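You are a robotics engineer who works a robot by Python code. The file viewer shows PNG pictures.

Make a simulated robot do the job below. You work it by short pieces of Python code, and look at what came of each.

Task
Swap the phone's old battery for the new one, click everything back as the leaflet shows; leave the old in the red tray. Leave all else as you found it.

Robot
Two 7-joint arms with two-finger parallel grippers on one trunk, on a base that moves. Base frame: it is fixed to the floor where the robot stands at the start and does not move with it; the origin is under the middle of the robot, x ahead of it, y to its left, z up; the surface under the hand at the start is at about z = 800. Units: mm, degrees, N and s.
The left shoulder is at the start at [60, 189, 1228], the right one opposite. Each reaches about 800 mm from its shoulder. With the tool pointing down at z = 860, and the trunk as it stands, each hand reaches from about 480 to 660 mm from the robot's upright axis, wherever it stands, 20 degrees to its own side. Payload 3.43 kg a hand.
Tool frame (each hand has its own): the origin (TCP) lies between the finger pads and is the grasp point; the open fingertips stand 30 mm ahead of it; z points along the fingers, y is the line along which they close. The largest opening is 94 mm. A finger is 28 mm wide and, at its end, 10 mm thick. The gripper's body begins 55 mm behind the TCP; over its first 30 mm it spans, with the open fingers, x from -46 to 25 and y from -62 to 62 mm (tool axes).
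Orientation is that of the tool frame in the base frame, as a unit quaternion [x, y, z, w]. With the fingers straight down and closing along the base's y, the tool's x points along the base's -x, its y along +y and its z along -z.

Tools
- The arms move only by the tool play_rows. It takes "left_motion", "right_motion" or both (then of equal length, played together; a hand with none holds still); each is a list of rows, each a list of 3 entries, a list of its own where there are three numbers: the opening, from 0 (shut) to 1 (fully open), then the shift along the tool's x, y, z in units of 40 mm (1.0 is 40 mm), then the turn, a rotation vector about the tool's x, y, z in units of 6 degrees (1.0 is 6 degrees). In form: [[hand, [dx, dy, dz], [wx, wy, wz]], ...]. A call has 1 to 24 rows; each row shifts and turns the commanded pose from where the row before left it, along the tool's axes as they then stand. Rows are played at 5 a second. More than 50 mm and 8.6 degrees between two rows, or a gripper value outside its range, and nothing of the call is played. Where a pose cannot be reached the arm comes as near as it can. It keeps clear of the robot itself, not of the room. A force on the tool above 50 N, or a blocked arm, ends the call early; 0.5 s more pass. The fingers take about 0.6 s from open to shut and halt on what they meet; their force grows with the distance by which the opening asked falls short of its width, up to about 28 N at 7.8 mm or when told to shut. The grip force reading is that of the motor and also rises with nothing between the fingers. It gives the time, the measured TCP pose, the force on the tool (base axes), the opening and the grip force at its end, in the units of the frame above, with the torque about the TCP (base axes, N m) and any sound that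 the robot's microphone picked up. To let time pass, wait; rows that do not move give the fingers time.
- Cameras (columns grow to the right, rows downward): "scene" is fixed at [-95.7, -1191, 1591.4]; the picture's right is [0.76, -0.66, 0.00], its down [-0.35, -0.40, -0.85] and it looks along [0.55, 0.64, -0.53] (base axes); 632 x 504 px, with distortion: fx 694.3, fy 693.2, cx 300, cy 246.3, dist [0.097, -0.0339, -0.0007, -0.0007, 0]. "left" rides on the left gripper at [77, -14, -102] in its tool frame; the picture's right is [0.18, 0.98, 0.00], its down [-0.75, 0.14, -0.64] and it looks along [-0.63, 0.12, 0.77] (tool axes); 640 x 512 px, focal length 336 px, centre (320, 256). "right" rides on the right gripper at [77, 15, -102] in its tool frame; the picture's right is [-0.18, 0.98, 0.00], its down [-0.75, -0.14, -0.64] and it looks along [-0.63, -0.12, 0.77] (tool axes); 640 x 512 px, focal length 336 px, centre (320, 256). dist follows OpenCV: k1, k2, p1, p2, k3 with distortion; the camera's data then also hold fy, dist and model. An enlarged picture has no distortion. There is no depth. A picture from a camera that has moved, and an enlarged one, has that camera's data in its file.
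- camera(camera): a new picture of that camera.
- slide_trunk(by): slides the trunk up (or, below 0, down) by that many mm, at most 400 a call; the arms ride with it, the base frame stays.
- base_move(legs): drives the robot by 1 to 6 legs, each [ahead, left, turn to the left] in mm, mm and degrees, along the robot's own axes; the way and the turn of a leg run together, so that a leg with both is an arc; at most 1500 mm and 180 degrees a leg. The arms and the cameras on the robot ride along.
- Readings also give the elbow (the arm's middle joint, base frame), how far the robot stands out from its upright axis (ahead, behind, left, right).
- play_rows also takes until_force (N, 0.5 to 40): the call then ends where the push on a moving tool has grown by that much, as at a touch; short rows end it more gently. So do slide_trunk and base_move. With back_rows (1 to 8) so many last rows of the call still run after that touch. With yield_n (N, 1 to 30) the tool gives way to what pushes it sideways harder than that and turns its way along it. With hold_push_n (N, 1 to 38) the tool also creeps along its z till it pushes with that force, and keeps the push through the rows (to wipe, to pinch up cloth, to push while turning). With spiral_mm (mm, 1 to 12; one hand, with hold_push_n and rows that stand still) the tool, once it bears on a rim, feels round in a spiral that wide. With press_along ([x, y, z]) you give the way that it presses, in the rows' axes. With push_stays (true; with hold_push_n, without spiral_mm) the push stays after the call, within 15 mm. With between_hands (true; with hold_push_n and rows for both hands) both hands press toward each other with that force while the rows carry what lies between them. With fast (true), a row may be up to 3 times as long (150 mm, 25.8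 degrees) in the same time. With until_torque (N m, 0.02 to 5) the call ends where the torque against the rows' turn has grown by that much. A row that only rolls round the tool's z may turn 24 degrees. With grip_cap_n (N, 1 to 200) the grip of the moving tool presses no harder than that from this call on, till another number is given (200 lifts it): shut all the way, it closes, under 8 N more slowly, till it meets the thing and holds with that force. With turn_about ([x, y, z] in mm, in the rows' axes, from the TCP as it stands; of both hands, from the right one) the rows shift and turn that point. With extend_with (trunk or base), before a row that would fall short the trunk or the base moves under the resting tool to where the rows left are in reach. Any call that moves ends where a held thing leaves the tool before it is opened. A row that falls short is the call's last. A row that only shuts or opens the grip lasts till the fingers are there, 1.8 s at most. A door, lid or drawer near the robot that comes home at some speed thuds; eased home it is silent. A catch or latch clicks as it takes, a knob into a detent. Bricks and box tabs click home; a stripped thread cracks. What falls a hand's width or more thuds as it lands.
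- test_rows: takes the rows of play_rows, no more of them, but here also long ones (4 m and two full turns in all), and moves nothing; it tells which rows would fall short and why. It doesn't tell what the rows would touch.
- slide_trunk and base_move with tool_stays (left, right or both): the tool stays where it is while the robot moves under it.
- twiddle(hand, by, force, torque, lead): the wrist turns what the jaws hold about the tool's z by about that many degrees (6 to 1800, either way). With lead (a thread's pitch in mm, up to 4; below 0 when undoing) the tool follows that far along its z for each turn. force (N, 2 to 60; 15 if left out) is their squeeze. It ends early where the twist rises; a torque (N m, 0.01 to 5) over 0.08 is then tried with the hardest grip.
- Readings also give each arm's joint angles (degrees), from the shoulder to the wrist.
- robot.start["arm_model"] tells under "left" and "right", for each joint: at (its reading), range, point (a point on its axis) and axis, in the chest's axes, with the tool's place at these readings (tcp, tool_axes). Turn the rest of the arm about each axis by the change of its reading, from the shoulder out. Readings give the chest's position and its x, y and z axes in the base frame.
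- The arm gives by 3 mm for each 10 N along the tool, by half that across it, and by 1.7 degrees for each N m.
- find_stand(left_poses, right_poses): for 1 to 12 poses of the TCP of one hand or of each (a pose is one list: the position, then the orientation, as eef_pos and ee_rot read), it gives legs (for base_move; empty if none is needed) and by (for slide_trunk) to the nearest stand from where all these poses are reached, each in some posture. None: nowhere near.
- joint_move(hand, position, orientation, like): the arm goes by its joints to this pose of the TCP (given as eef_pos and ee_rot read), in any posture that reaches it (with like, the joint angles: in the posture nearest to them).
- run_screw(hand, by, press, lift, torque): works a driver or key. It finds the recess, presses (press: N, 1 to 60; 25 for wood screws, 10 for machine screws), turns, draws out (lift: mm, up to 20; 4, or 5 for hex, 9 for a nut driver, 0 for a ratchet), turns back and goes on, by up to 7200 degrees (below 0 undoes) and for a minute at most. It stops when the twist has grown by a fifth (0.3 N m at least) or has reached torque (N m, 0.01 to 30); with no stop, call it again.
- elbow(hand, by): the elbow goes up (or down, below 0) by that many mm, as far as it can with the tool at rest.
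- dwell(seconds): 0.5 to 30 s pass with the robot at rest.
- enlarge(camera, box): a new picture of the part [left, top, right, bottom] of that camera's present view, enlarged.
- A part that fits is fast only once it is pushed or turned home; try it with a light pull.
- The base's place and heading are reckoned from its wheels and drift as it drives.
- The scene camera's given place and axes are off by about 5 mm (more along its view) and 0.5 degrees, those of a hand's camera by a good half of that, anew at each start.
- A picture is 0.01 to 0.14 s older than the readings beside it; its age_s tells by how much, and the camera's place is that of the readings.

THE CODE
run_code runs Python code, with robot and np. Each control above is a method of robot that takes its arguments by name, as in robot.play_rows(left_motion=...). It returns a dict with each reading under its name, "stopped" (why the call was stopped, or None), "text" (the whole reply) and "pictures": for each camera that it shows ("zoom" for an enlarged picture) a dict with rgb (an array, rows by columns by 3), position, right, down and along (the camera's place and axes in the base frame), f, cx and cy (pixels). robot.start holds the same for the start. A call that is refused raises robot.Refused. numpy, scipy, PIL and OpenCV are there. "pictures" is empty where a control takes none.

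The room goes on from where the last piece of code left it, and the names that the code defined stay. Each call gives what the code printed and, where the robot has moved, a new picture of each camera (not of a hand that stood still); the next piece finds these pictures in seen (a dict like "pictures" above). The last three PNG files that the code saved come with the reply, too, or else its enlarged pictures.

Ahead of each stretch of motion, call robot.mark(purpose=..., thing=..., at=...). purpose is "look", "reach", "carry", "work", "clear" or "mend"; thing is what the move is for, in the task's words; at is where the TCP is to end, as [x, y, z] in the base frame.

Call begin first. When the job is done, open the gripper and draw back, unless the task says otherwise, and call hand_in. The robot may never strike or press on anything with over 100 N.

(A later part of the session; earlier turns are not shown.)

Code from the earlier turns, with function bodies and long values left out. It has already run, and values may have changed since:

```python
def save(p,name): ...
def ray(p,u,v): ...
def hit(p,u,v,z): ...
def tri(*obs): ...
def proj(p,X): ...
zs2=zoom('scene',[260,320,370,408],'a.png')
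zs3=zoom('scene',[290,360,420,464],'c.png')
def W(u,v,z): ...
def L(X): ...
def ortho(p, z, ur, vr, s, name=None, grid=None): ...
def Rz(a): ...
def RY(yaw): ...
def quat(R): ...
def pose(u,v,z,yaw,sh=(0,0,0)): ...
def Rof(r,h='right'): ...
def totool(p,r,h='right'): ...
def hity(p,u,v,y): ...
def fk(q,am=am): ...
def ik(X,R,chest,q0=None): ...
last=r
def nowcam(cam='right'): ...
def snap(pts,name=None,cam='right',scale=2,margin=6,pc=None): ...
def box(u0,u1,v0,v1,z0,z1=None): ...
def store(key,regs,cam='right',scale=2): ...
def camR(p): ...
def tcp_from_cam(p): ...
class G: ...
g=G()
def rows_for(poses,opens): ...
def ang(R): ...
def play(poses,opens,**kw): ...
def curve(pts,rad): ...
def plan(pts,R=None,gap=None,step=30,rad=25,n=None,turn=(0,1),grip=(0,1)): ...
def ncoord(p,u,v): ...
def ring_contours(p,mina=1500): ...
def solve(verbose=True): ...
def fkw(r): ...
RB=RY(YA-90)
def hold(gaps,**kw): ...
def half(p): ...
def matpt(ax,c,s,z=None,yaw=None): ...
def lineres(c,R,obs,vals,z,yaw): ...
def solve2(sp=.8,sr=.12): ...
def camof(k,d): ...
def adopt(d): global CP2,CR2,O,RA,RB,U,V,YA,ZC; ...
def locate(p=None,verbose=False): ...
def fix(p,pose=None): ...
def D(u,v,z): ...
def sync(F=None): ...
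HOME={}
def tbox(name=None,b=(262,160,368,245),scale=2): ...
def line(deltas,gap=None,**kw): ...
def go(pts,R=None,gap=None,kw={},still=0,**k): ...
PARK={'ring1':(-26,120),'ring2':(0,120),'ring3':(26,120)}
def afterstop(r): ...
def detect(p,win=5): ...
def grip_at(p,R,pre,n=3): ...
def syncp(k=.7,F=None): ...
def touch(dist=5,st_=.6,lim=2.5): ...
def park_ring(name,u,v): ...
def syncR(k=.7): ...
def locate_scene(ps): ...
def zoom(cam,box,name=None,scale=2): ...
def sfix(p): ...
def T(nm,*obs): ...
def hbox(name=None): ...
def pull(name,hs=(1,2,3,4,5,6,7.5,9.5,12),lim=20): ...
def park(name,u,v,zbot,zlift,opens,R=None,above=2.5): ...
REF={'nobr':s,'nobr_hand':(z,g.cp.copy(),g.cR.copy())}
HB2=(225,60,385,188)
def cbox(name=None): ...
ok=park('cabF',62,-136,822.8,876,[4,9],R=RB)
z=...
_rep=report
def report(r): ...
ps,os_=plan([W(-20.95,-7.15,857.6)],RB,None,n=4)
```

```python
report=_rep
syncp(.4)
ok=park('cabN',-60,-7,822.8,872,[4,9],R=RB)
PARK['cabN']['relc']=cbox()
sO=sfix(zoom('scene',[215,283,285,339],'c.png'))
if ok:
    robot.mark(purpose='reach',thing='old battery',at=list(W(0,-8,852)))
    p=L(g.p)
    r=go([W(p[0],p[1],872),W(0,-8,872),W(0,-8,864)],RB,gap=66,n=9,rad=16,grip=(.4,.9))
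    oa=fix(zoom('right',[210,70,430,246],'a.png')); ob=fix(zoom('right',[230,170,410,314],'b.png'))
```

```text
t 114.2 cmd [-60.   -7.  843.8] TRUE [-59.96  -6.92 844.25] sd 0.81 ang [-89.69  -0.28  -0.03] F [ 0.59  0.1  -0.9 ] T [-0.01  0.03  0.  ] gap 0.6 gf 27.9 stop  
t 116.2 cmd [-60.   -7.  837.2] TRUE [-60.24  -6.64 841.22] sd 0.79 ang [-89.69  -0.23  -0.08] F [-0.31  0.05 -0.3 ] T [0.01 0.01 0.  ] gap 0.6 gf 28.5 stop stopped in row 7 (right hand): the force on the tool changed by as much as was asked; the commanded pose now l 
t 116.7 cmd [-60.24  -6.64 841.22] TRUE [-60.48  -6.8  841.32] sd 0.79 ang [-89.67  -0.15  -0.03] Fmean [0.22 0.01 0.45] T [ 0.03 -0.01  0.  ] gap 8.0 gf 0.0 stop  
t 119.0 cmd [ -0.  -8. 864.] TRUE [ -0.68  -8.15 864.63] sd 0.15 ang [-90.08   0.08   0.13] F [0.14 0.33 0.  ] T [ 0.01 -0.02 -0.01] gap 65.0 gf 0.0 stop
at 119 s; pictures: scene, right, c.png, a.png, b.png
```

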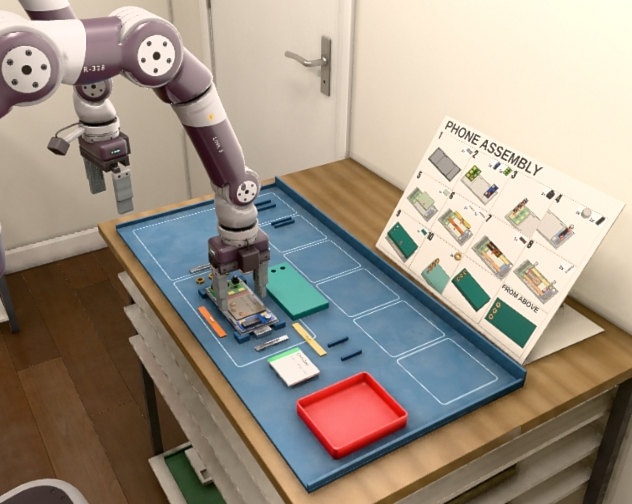

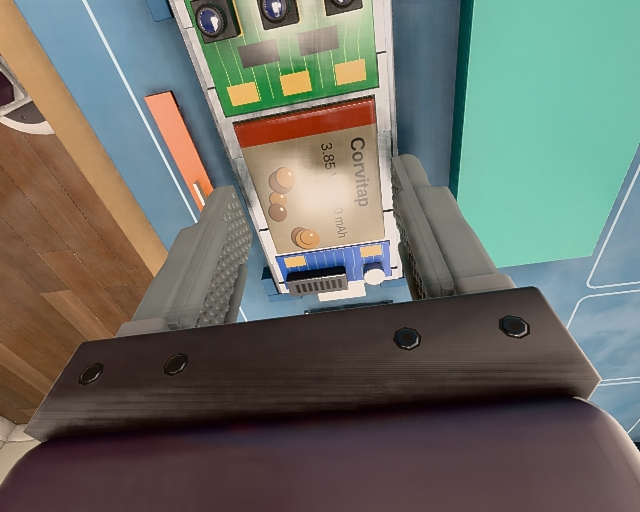

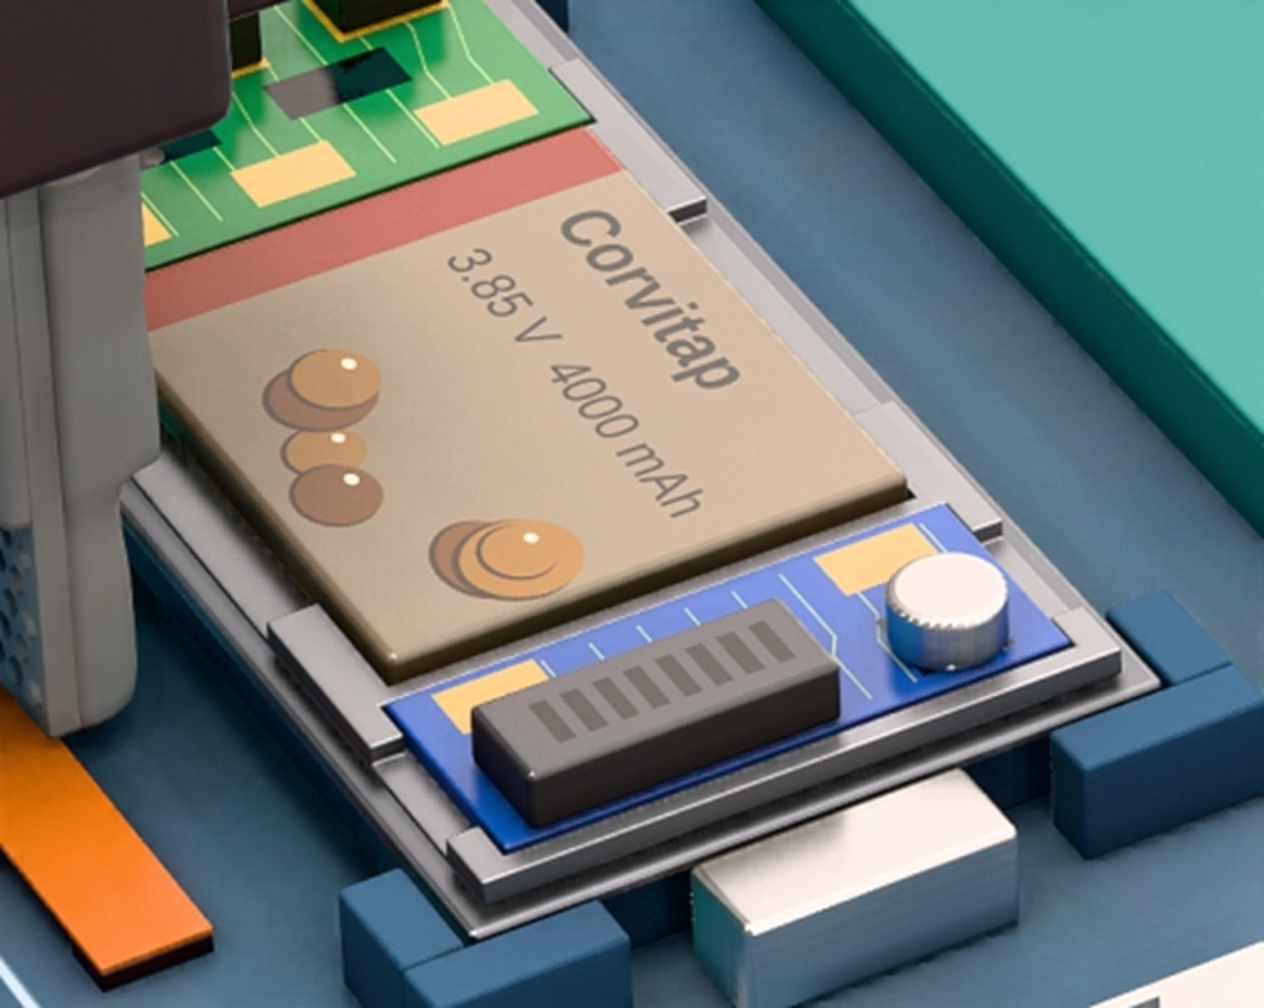

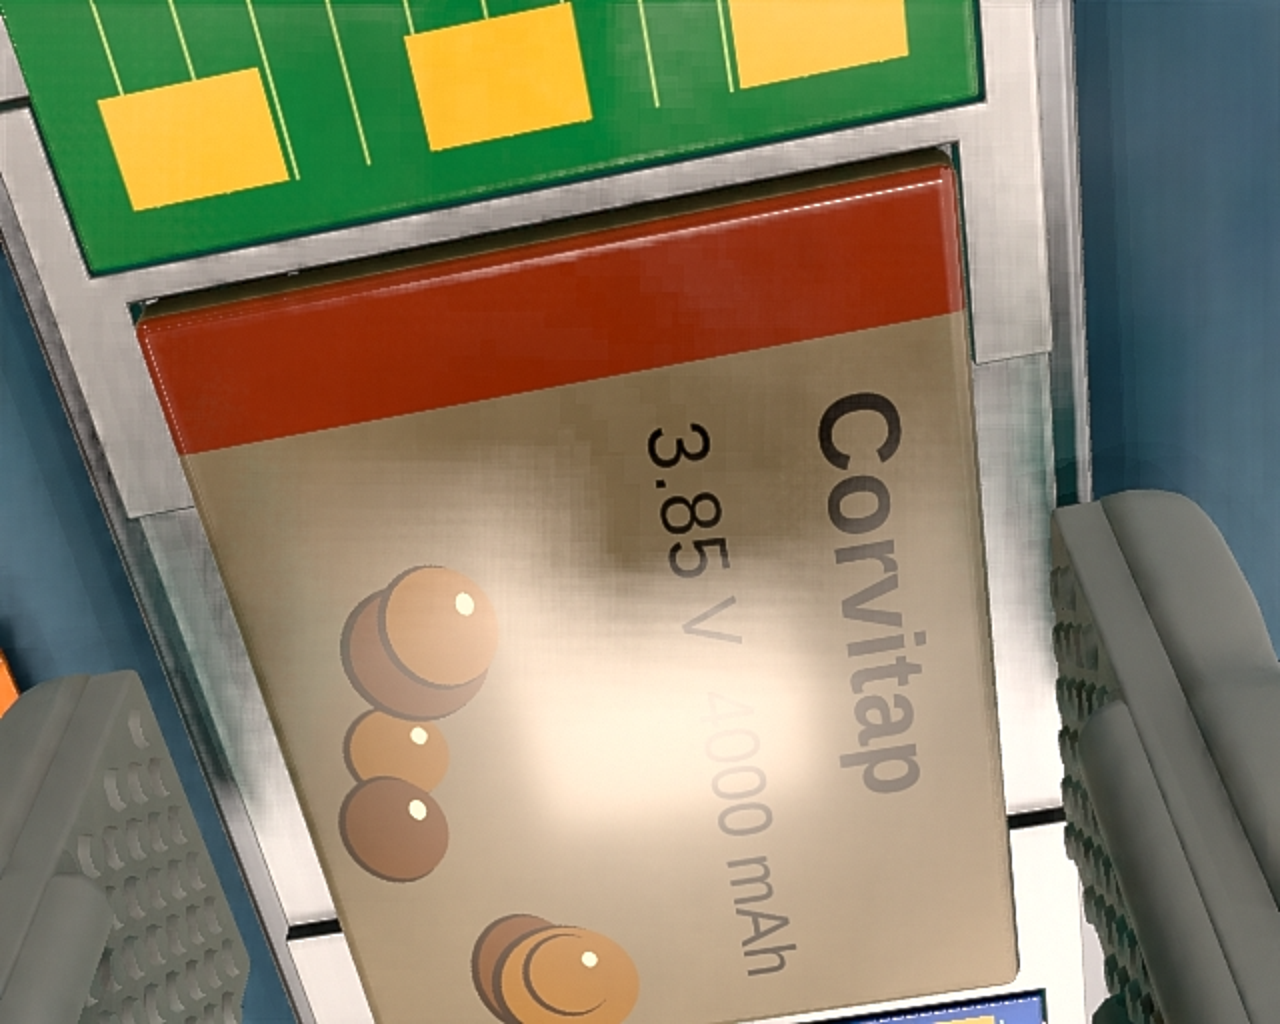

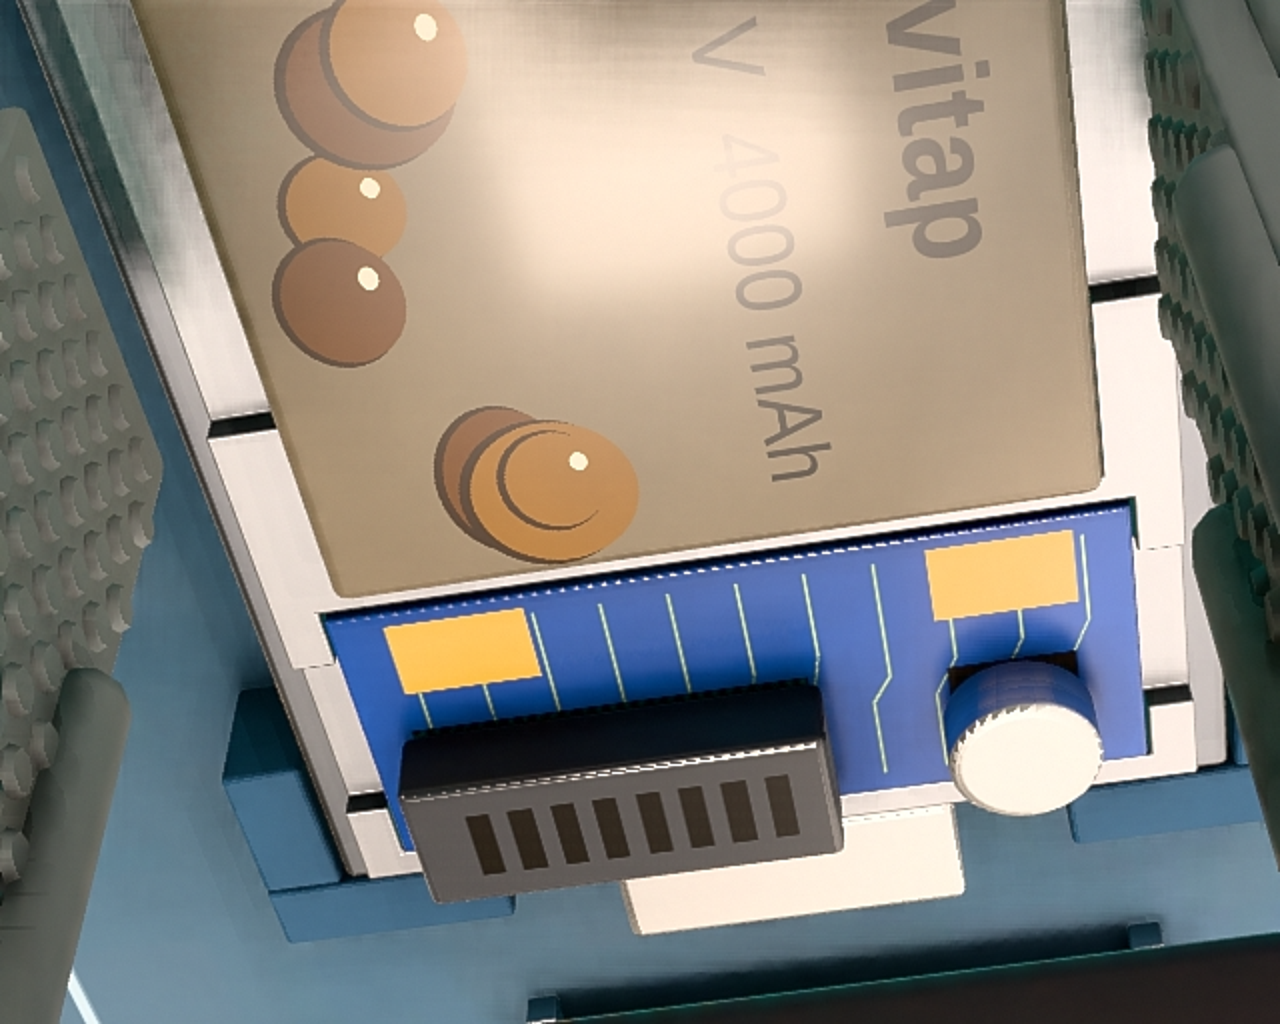

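```python
T('pad mid v-,u-',(sO,267,207),(oa,431,151));T('pad mid v-,u+',(sO,355,174),(oa,593,119));T('pad far',(sO,539,109),(oa,908,55));T('pad sub',(sO,813,559),(ob,924,550));T('pad sub2',(sO,432,695),(ob,384,628))
T('dot1',(sO,348,363),(oa,464,603));T('dot3',(sO,351,479),(oa,417,809));T('dot4',(sO,530,538),(ob,578,461))
T('floor boss',(sO,271,640),(ob,208,421));T('boss top',(sO,266,622),(ob,209,438))
def H(p,z,*uv): return np.array([L(hit(p,u,v,z))[:2] for u,v in uv]).round(2).tolist()
print('pads main',H(oa,822.8,(98,100),(258,67),(290,180),(134,211)),H(oa,822.8,(405,37),(570,2),(593,119),(431,151)),H(oa,822.8,(739,89),(908,55)))
print('pads sub',H(ob,822.8,(384,628),(524,607),(542,674),(404,695)),H(ob,822.8,(924,550),(1073,530),(1079,601),(933,621)))
print('pocket',H(oa,822.05,(127,303),(958,142),(975,364)),H(ob,822.05,(274,431),(1091,301)))
print('stripe',H(oa,824.6,(183,455),(962,311)),'bottom corners',H(ob,824.6,(335,598),(1104,489)))
print('pocket v- wall',H(sO,822.05,(388,686),(916,495)))
```

```text
pad mid v-,u- [ -5.24  33.04 822.87] [0.29, 0.29]
pad mid v-,u+ [  5.43  33.22 822.97] [0.2, 0.2]
pad far [ 26.53  33.27 823.33] [0.05, 0.05]
pad sub [ 15.4  -47.66 822.78] [0.1, 0.1]
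pad sub2 [-26.52 -47.68 822.89] [0.08, 0.08]
dot1 [-10.88   1.86 825.18] [0.11, 0.11]
dot3 [-19.14 -15.43 825.14] [0.09, 0.09]
dot4 [ -8.22 -33.08 825.14] [0.14, 0.14]
floor boss [-34.87 -28.36 820.01] [0.18, 0.18]
boss top [-34.83 -28.26 822.17] [0.19, 0.19]
pads main [[-26.44, 40.24], [-15.4, 40.21], [-15.4, 33.11], [-26.52, 33.14]] [[-5.44, 40.17], [5.53, 40.19], [5.61, 33.1], [-5.51, 33.14]] [[15.45, 33.13], [26.62, 33.12]]
pads sub [[-26.46, -47.79], [-15.34, -47.68], [-15.42, -54.65], [-26.65, -54.84]] [[15.5, -47.69], [26.66, -47.81], [26.64, -54.82], [15.42, -54.79]]
pocket [[-29.38, 27.15], [29.48, 27.02], [29.49, 11.82]] [[-29.85, -28.68], [29.36, -28.3]]
stripe [[-28.34, 16.72], [28.62, 16.67]] bottom corners [[-28.83, -42.77], [29.0, -42.96]]
pocket v- wall [[-29.19, -43.22], [29.38, -42.96]]
at 119 s; pictures: none, as the robot has not moved
```

```python
REF['old']=(oa,ob,sO)
syncp(.4); syncR(.4)
ps,os_=plan([W(0,-8.1,852.0)],RB,63,n=4)
r=play(ps+[ps[-1]]*1,os_+os_[-1:]*1)
syncp(.5,g.F*(g.F[2]>1.5))
r=grip_at(W(0,-8.1,851.9),g.R,59,n=1)
BB=(200,85,430,269)
def bbox(name=None): return zoom('right',BB,name)
if 55<last['right_finger_gap']<59 and np.abs(g.F).max()<8:
    hc=bbox(); r=pull('old',hs=(1,2,3,4,5,6,7.5,9.5,12,15),lim=25); HOME['old']['homeb']=hc; HOME['old']['freeb']=bbox('a.png')
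s=zoom('scene',[205,270,285,334],'c.png')
```

```text
t 120.1 cmd [  0.   -8.1 852. ] TRUE [  0.51  -7.53 851.62] sd 0.19 ang [-90.01   0.03  -0.05] F [ 0.03 -0.2   1.4 ] T [ 0.02 -0.04  0.03] gap 62.5 gf 0.1 stop  
t 121.3 cmd [  0.   -8.1 851.9] TRUE [  0.04  -7.84 851.1 ] sd 0.2 ang [-90.03   0.04  -0.01] Fmean [-0.17  0.04  0.27] T [-0.02 -0.02  0.01] gap 57.1 gf 28.0 stop  
t 123.7 cmd [ -0.03  -8.09 866.9 ] TRUE [  0.25  -8.04 866.44] sd 0.14 ang [-89.99   0.01   0.  ] F [-0.45  0.23 -1.3 ] T [0.01 0.   0.02] gap 57.1 gf 28.6 stop
at 124 s; pictures: scene, right, a.png, c.png
```

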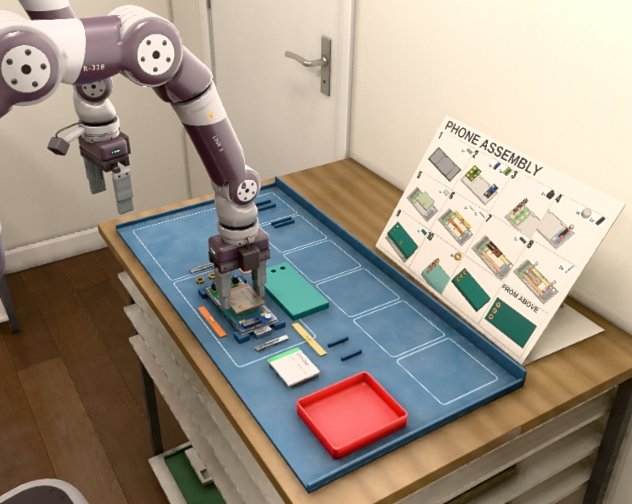

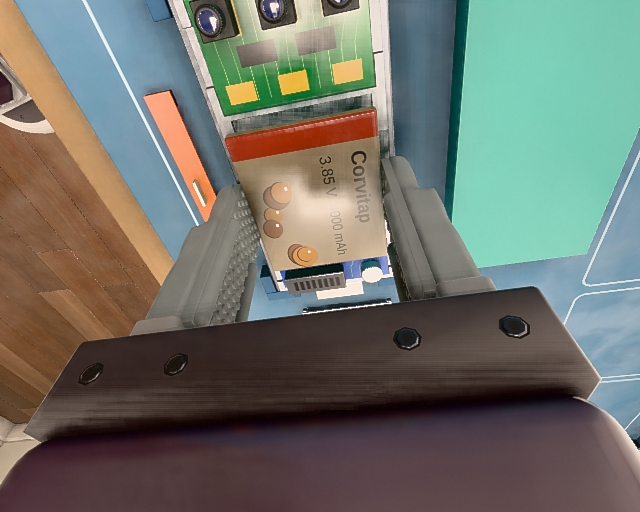

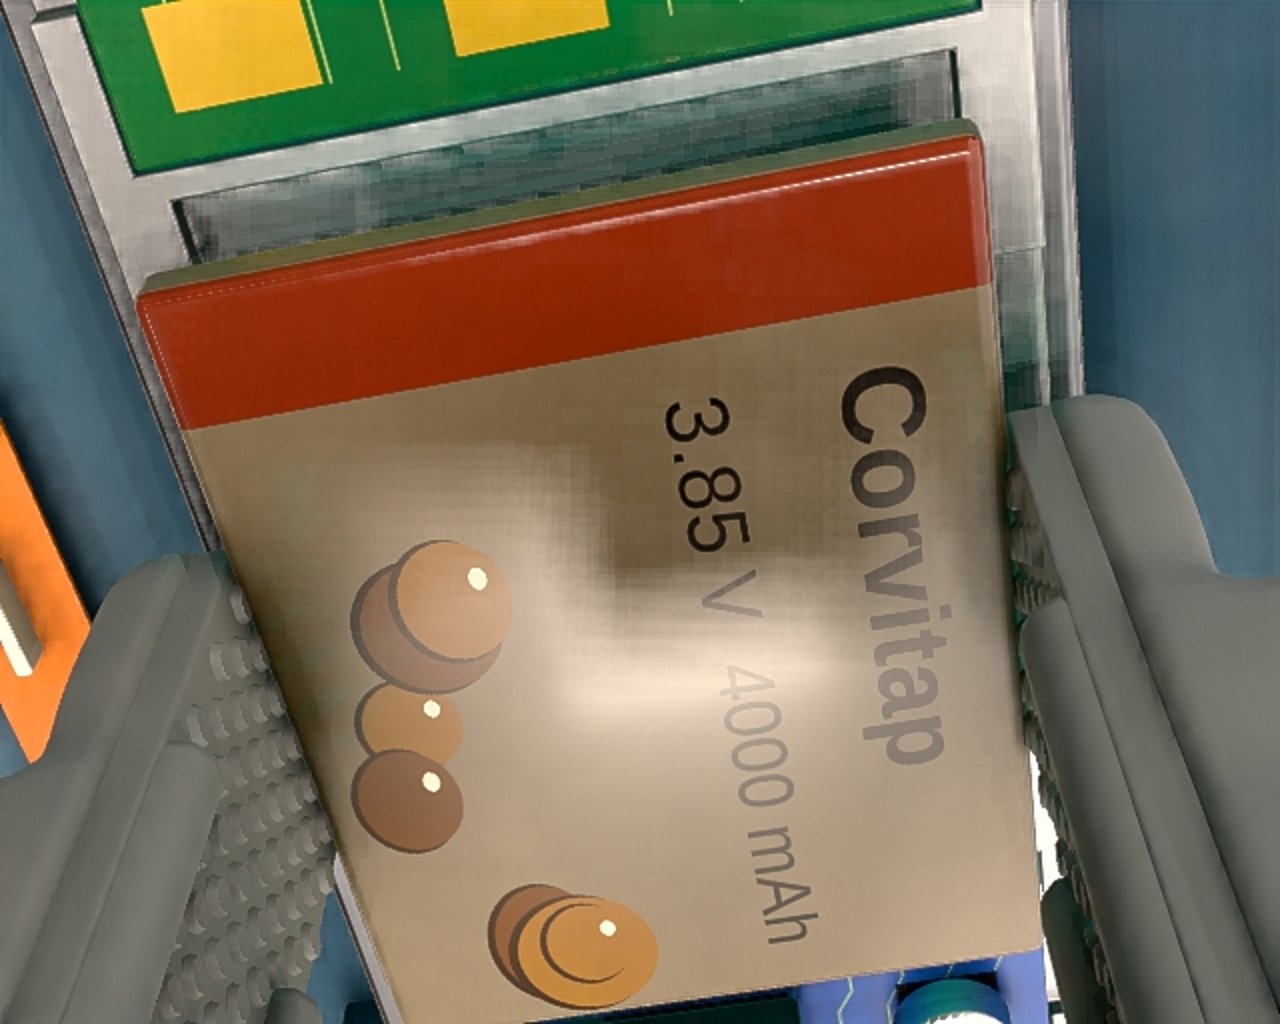

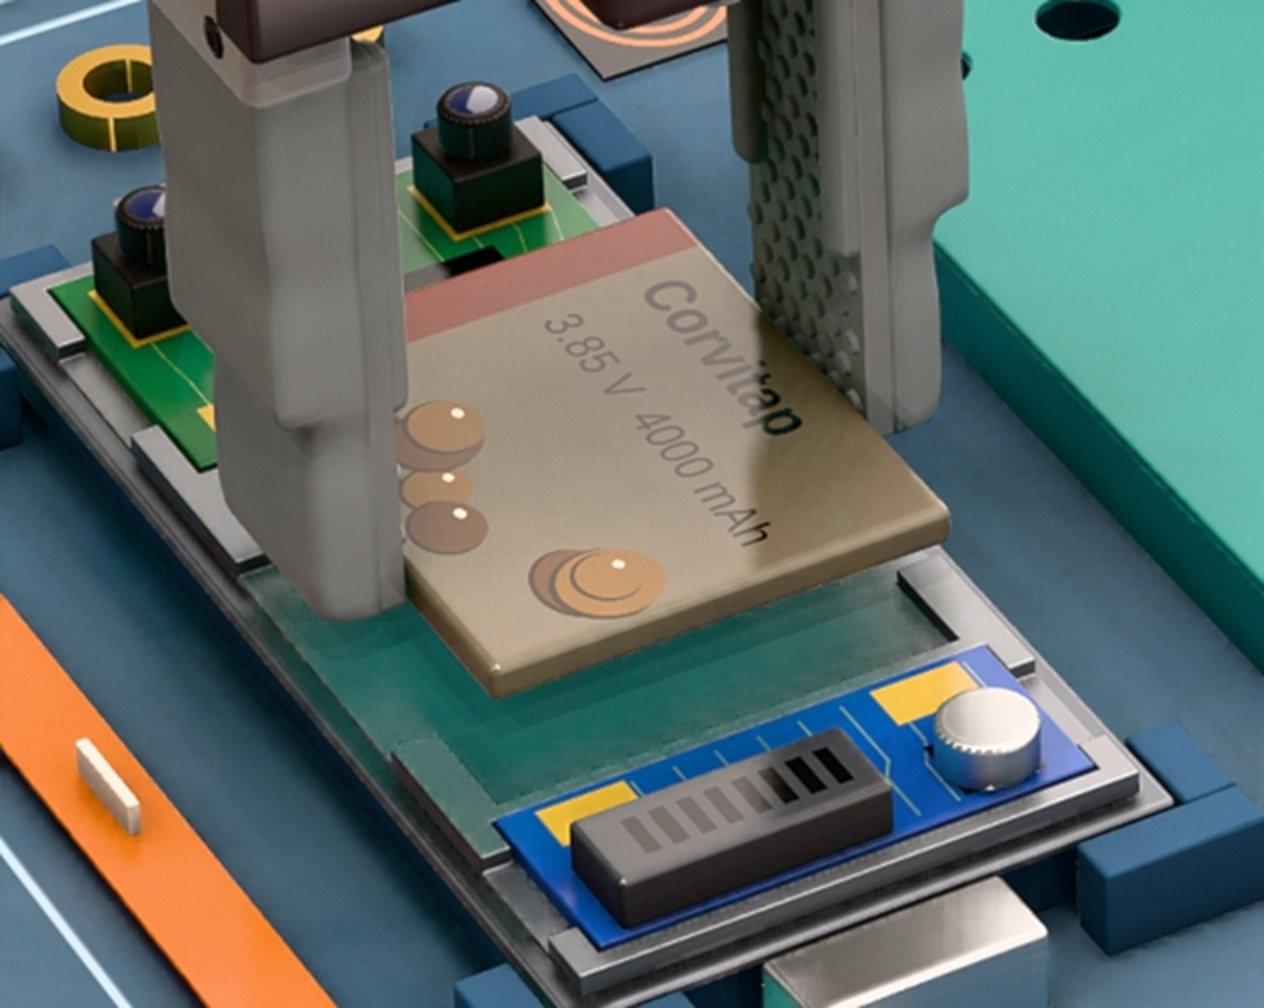

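```python
REF['empty']=s
q=sfix(zs3); b0=L(hit(q,450,968,807.0)); print('tray base',b0,[L(hit(q,448,866,z_)) for z_ in(826,829,832)])
print('rim',H(q,829,(55,405),(735,105),(1155,525),(445,880)))
sN=sfix(zoom('scene',[262,340,327,392],'c.png'))
q=fix(PARK['brB']['rel'],(PARK['brB']['p2'],PARK['brB']['R2'])); q2=sfix(zs2)
T('new near stripe',(q2,121,486),(q,428,945));T('new far stripe',(q2,465,347),(q,1068,866))
print(H(q2,817.8,(87,450),(433,313),(688,594),(333,744)))
```

```text
tray base [ -40.19 -376.1   807.  ] [array([ -39.76, -374.04,  826.  ]), array([ -41.3 , -376.22,  829.  ]), array([ -42.84, -378.41,  832.  ])]
rim [[-42.86, -269.17], [85.85, -267.92], [86.16, -375.96], [-43.07, -378.14]]
new near stripe [ -28.47 -164.85  819.71] [0.02, 0.02]
new far stripe [  28.48 -164.64  820.02] [0.17, 0.17]
[[-27.92, -153.78], [29.5, -153.6], [29.37, -223.15], [-27.92, -223.45]]
at 124 s; pictures: c.png
```

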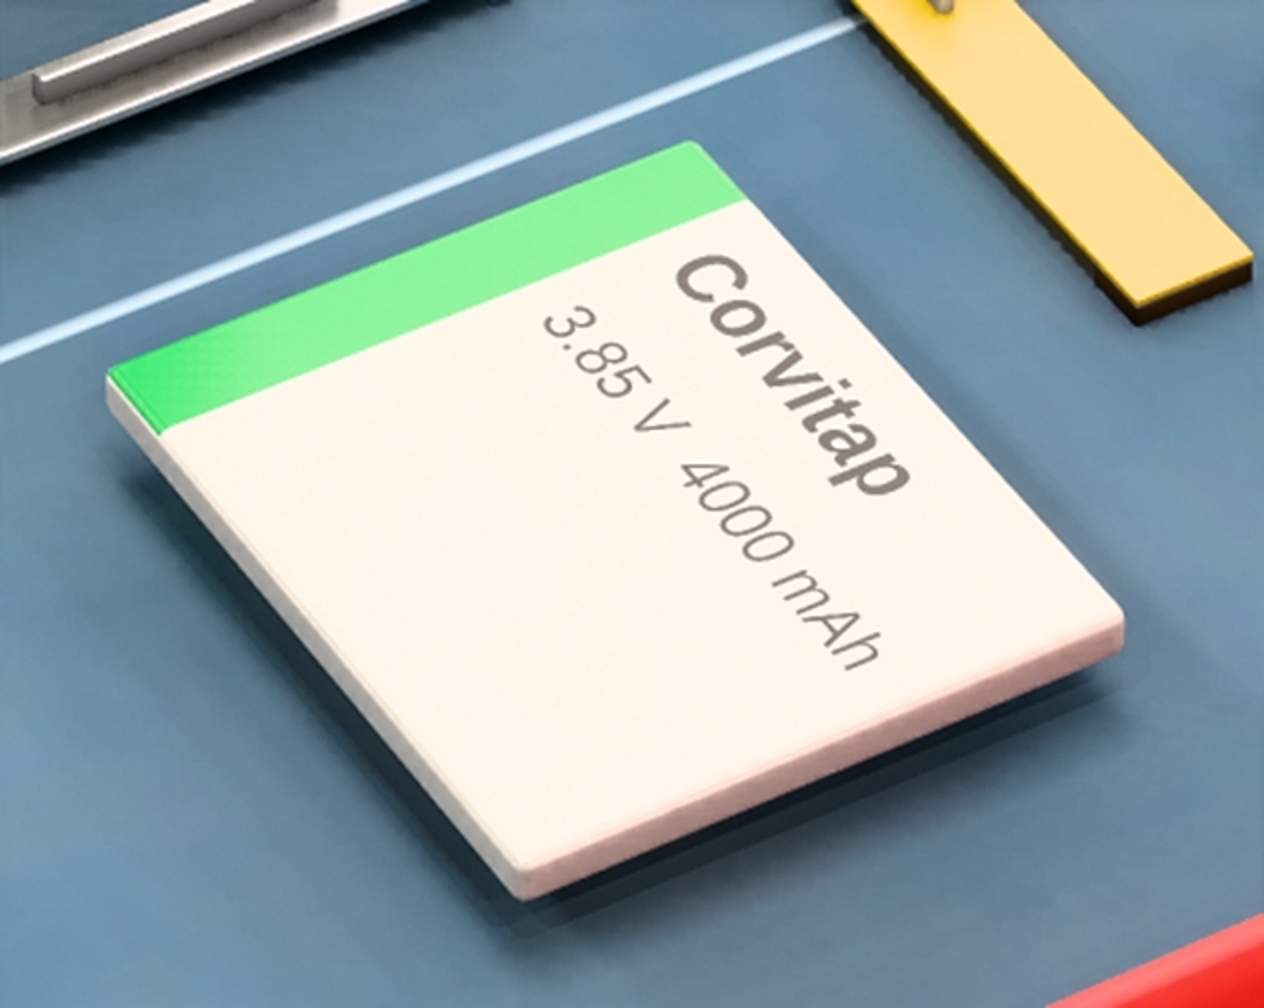

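```python
syncp(.4)
robot.mark(purpose='carry',thing='old battery',at=list(W(20,-321,841)))
p=L(g.p)
ps,os_=plan([W(p[0],p[1],882),W(20,-321,882),W(20,-321,846)],RB,step=36,rad=25)
print(robot.test_rows(right_motion=rows_for(ps,os_))['text'])
r=play(ps,os_)
r=touch(10,.8)
z=bbox('a.png')
if r['stopped']:
    robot.mark(purpose='clear',thing='old battery',at=list(g.p))
    hold([59,65])
s=zoom('scene',[290,360,420,464],'c.png')
```

```text
every row is in reach
t 127.7 cmd [  20. -321.  846.] TRUE [  21.19 -321.33  845.11] sd 0.8 ang [-90.13   0.15  -0.03] F [-0.1   0.59 -0.2 ] T [-0.03 -0.02 -0.02] gap 57.1 gf 27.9 stop  
t 129.6 cmd [  20.  -321.   836.4] TRUE [  19.58 -320.23  841.8 ] sd 0.8 ang [-90.05   0.09   0.03] F [-0.36 -0.27  1.1 ] T [-0.02 -0.03 -0.01] gap 57.1 gf 28.1 stop stopped in row 7 (right hand): the force on the tool changed by as much as was asked; the commanded pose now l 
t 130.5 cmd [  19.58 -320.23  841.62] TRUE [  19.54 -320.95  842.23] sd 0.8 ang [-90.04  -0.21  -0.25] Fmean [ 0.06 -0.19  0.7 ] T [0.03 0.04 0.  ] gap 64.9 gf 0.1 stop
at 131 s; pictures: scene, right, a.png, c.png
```

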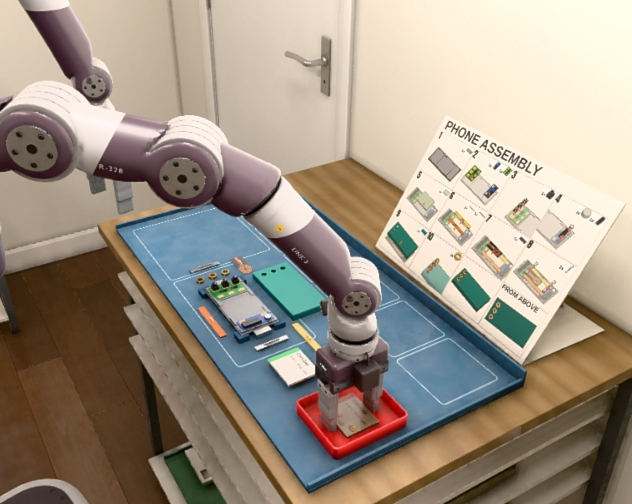

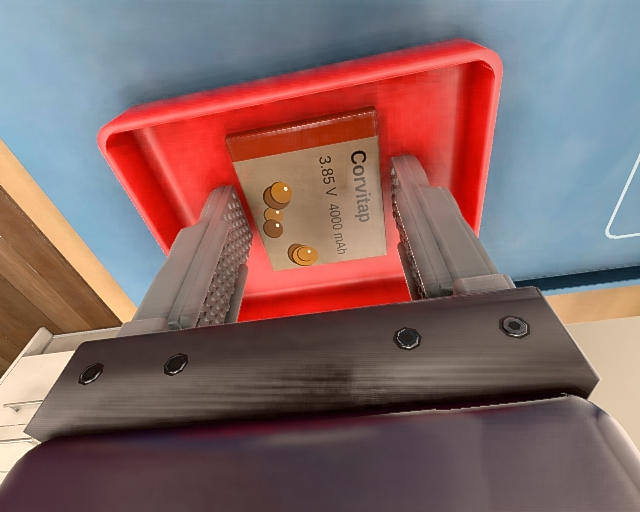

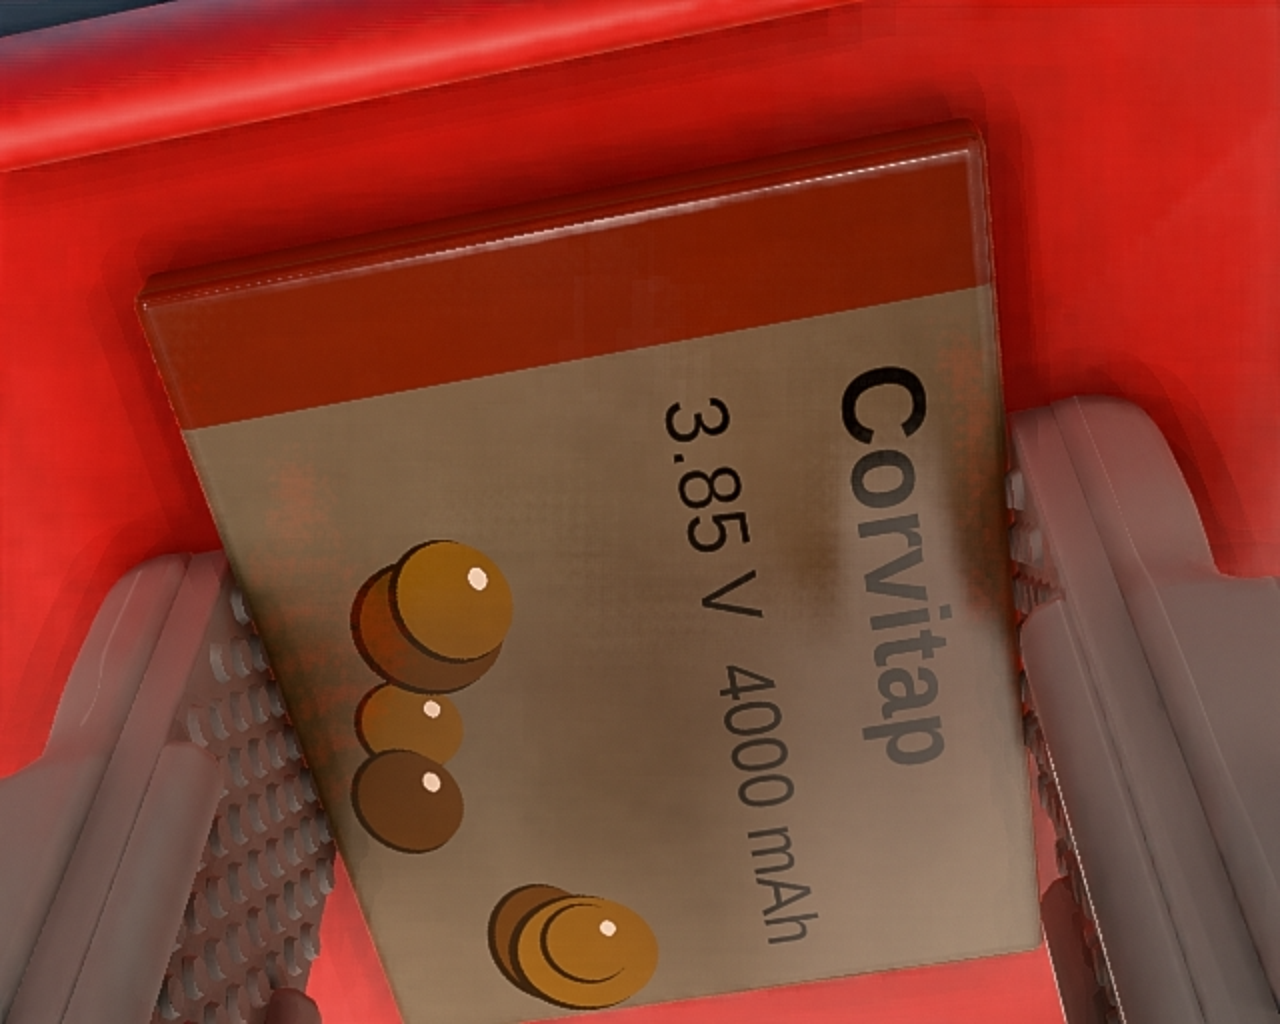

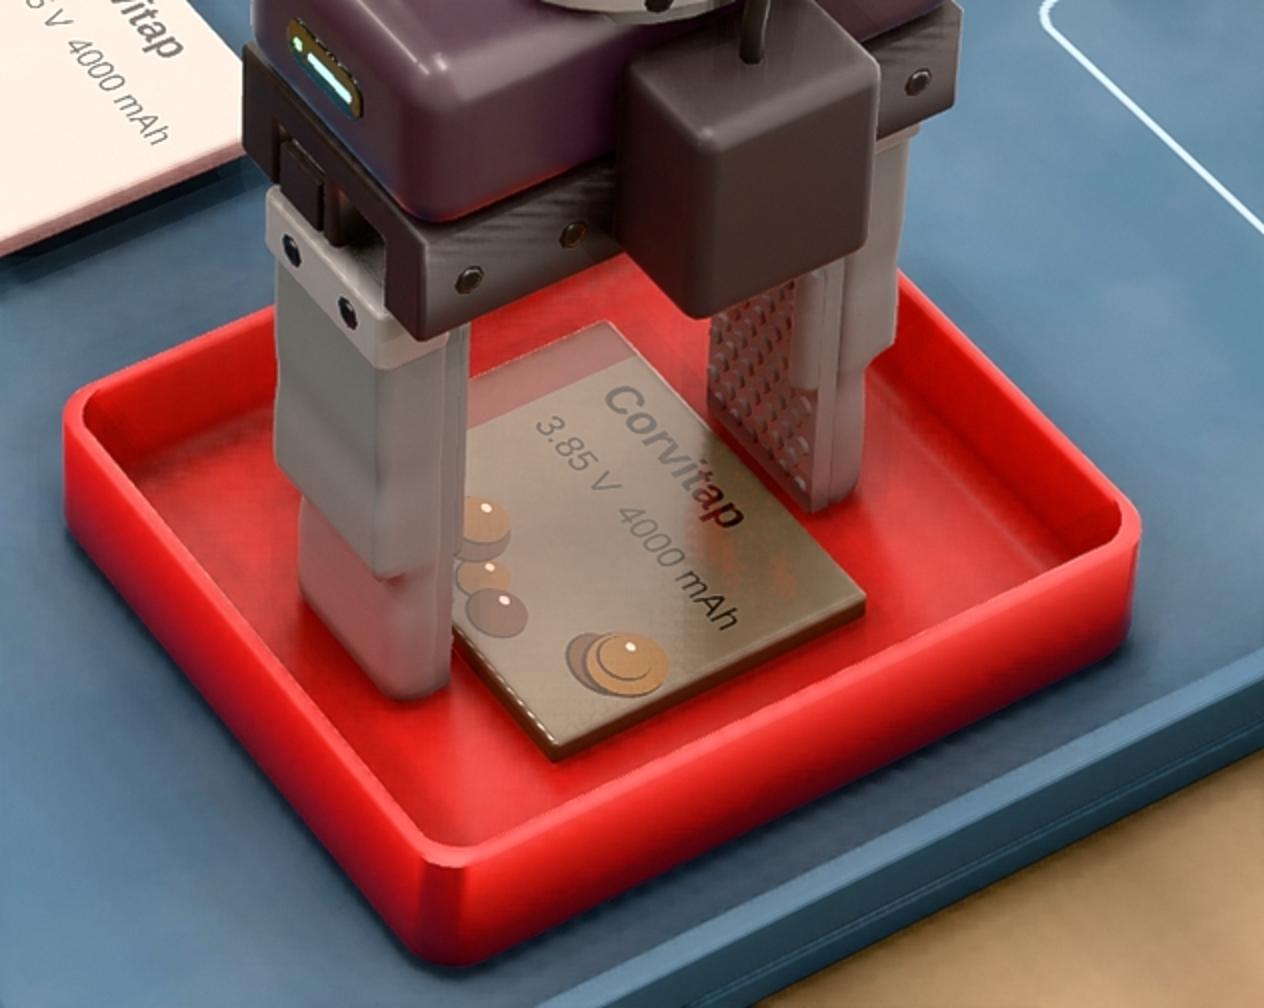

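```python
robot.mark(purpose='reach',thing='new battery',at=list(W(0,-189.4,846.8)))
p=L(g.p)
r=go([W(p[0],p[1],878),W(0,-189.4,878),W(0,-189.4,858)],RB,step=26,rad=20)
locate(g.pic,True)
na=fix(bbox('a.png')); sE=sfix(zoom('scene',[205,270,285,334],'c.png'))
```

```text
t 133.0 cmd [  -0.  -189.4  858. ] TRUE [   1.08 -191.16  859.75] sd 0.29 ang [-89.99  -0.17  -0.14] F [-0.8  -0.65 -0.3 ] T [-0.04  0.01 -0.01] gap 64.9 gf 0.0 stop  
{'H': 5, 'I': 0, 'J': 0, 'K': 0, 'M': 0, 'A': 8, 'B': 0, 'C': 48, 'D': 0, 'E': 0, 'Gg': 0, 'N': 0, 'P': 0} corr [ 2.04 -1.16  0.99 -0.03 -0.01  0.13] sd [0.29 0.12 0.17 0.12 0.12 0.02] rms 0.01811906031691381
at 133 s; pictures: scene, right, a.png, c.png
```

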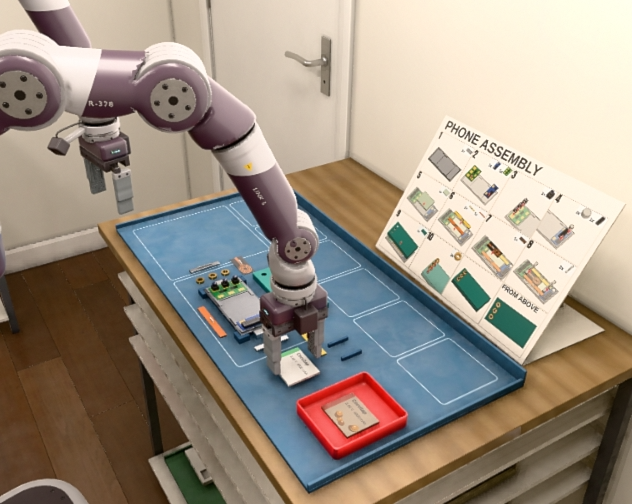

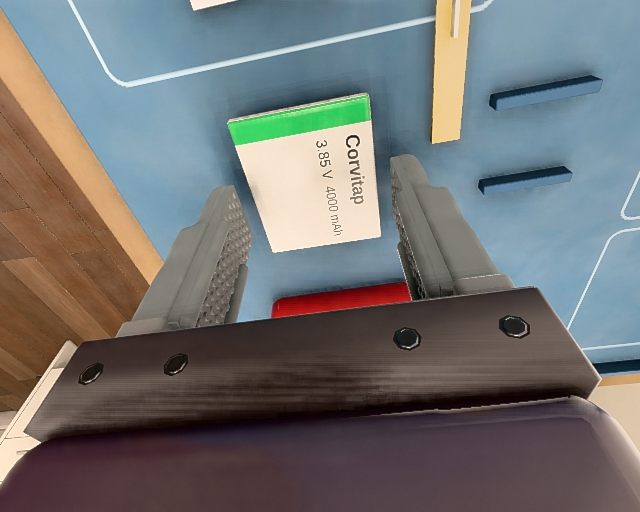

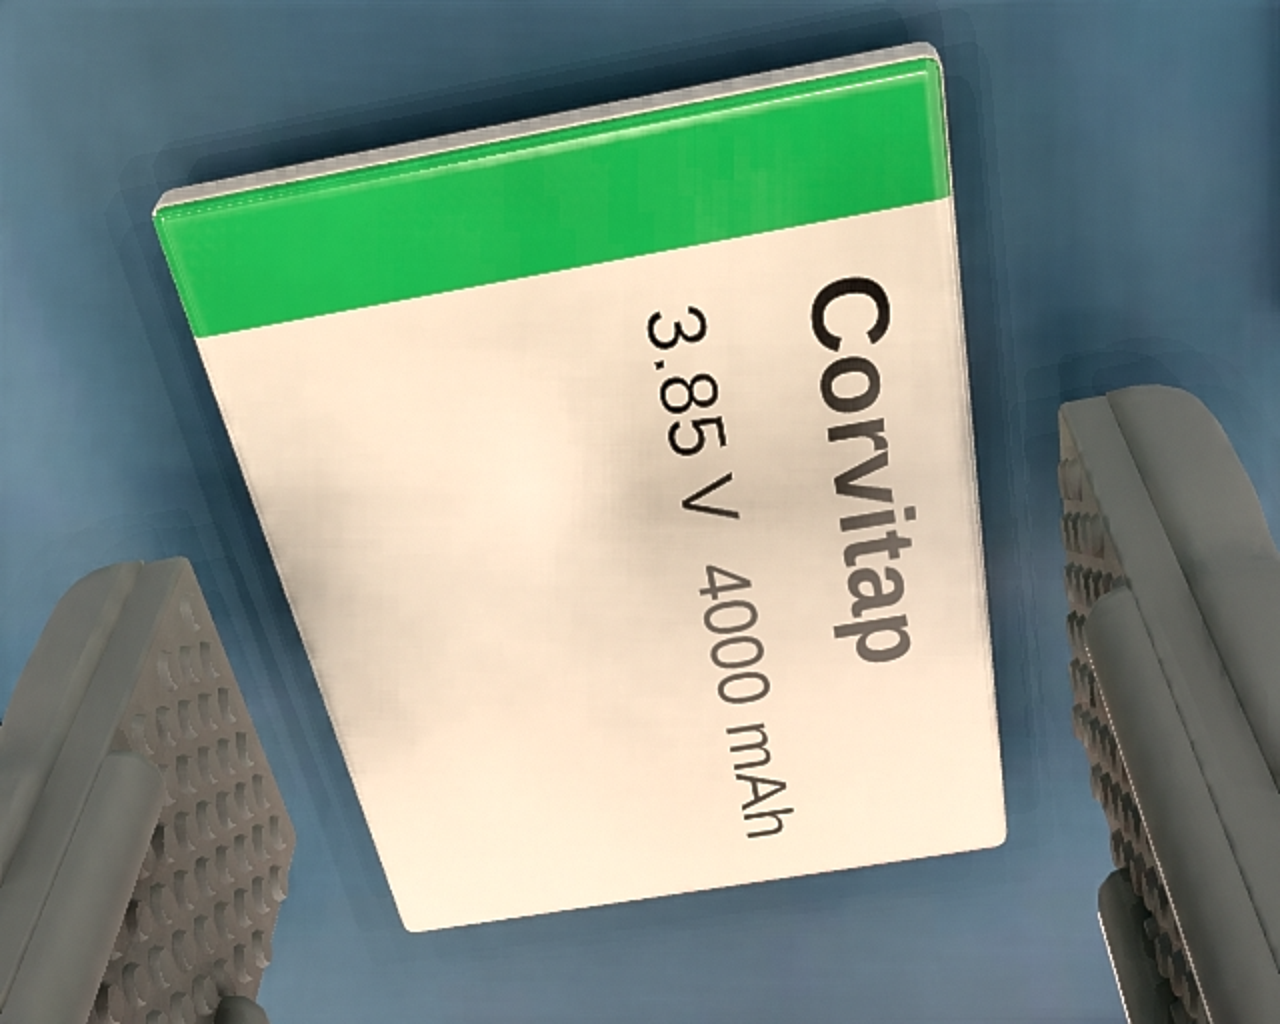

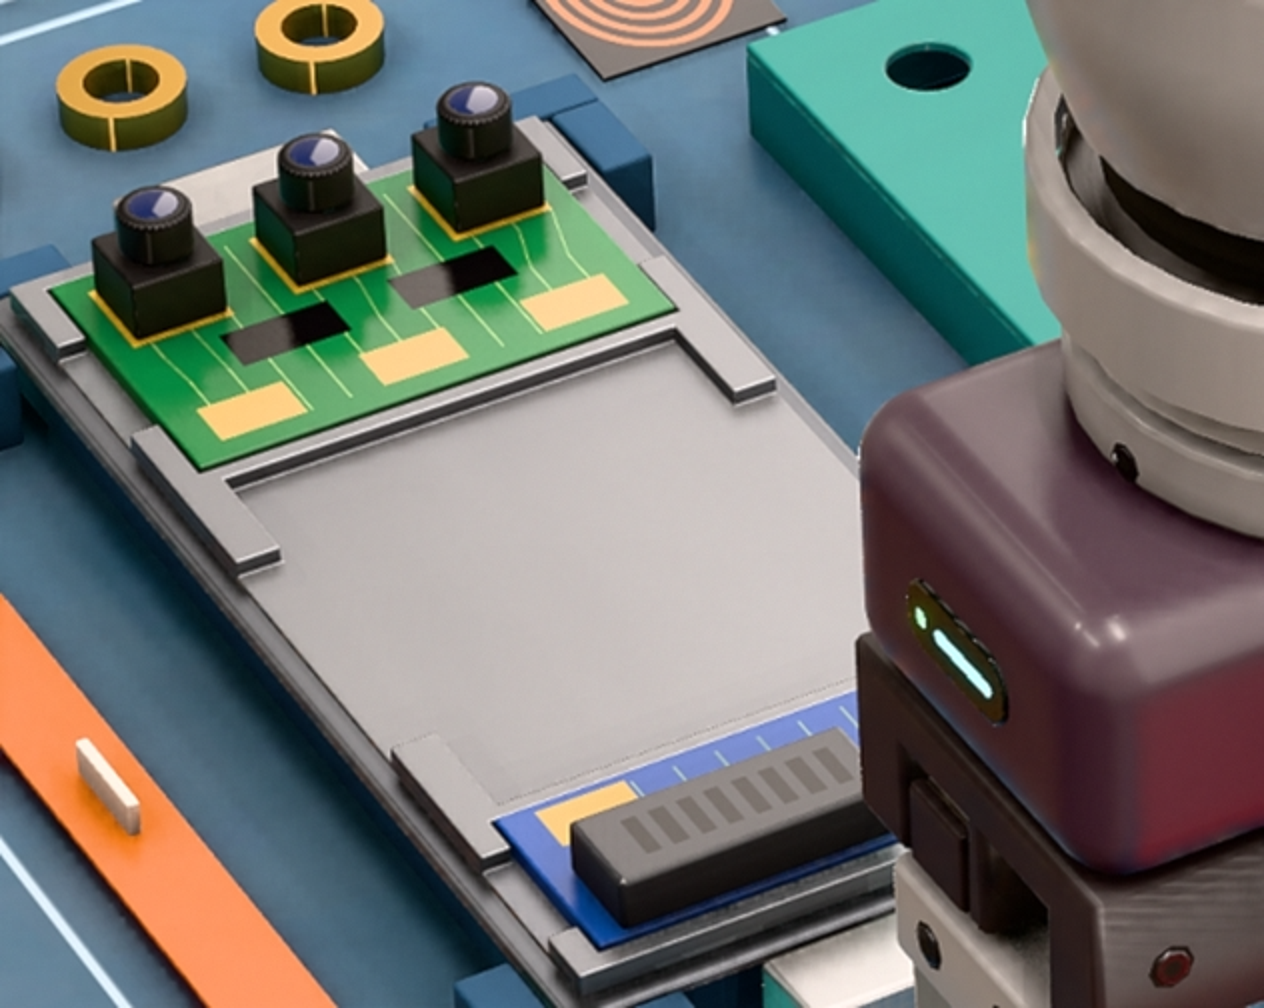

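```python
T('stripe near',(sN,162,433),(na,197,338));T('stripe far',(sN,747,199),(na,948,197));T('V tip',(sN,641,435),(na,681,507));T('i dot',(sN,830,345),(na,908,519))
print(H(na,820.0,(197,338),(948,197)),H(na,819.4,(407,934),(1007,844)))
```

```text
stripe near [ -28.62 -164.88  819.64] [0.11, 0.11]
stripe far [  28.46 -164.77  819.81] [0.21, 0.21]
V tip [   5.33 -185.57  819.61] [0.1, 0.1]
i dot [  22.8  -187.84  823.41] [0.27, 0.27]
[[-28.41, -164.81], [28.64, -164.79]] [[-28.77, -224.99], [28.98, -224.79]]
at 133 s; pictures: none, as the robot has not moved
```

```python
syncp(.5)
ps,os_=plan([W(0,-189.5,846.6)],RB,63,n=4)
r=play(ps+[ps[-1]]*1,os_+os_[-1:]*1)
locate(g.pic,True); nb=fix(bbox('b.png'))
```

```text
t 134.8 cmd [  -0.  -189.5  846.6] TRUE [   1.24 -190.41  846.21] sd 0.68 ang [-90.     0.03   0.03] F [ 0.38 -0.44 -0.2 ] T [0.02 0.   0.01] gap 63.0 gf 0.0 stop  
{'H': 0, 'I': 0, 'J': 0, 'K': 0, 'M': 0, 'A': 8, 'B': 0, 'C': 48, 'D': 0, 'E': 0, 'Gg': 0, 'N': 0, 'P': 0} corr [-0.09  0.35  0.05 -0.01  0.02  0.18] sd [0.47 0.09 0.68 0.11 0.12 0.02] rms 0.02496869652997453
at 135 s; pictures: scene, right, b.png
```

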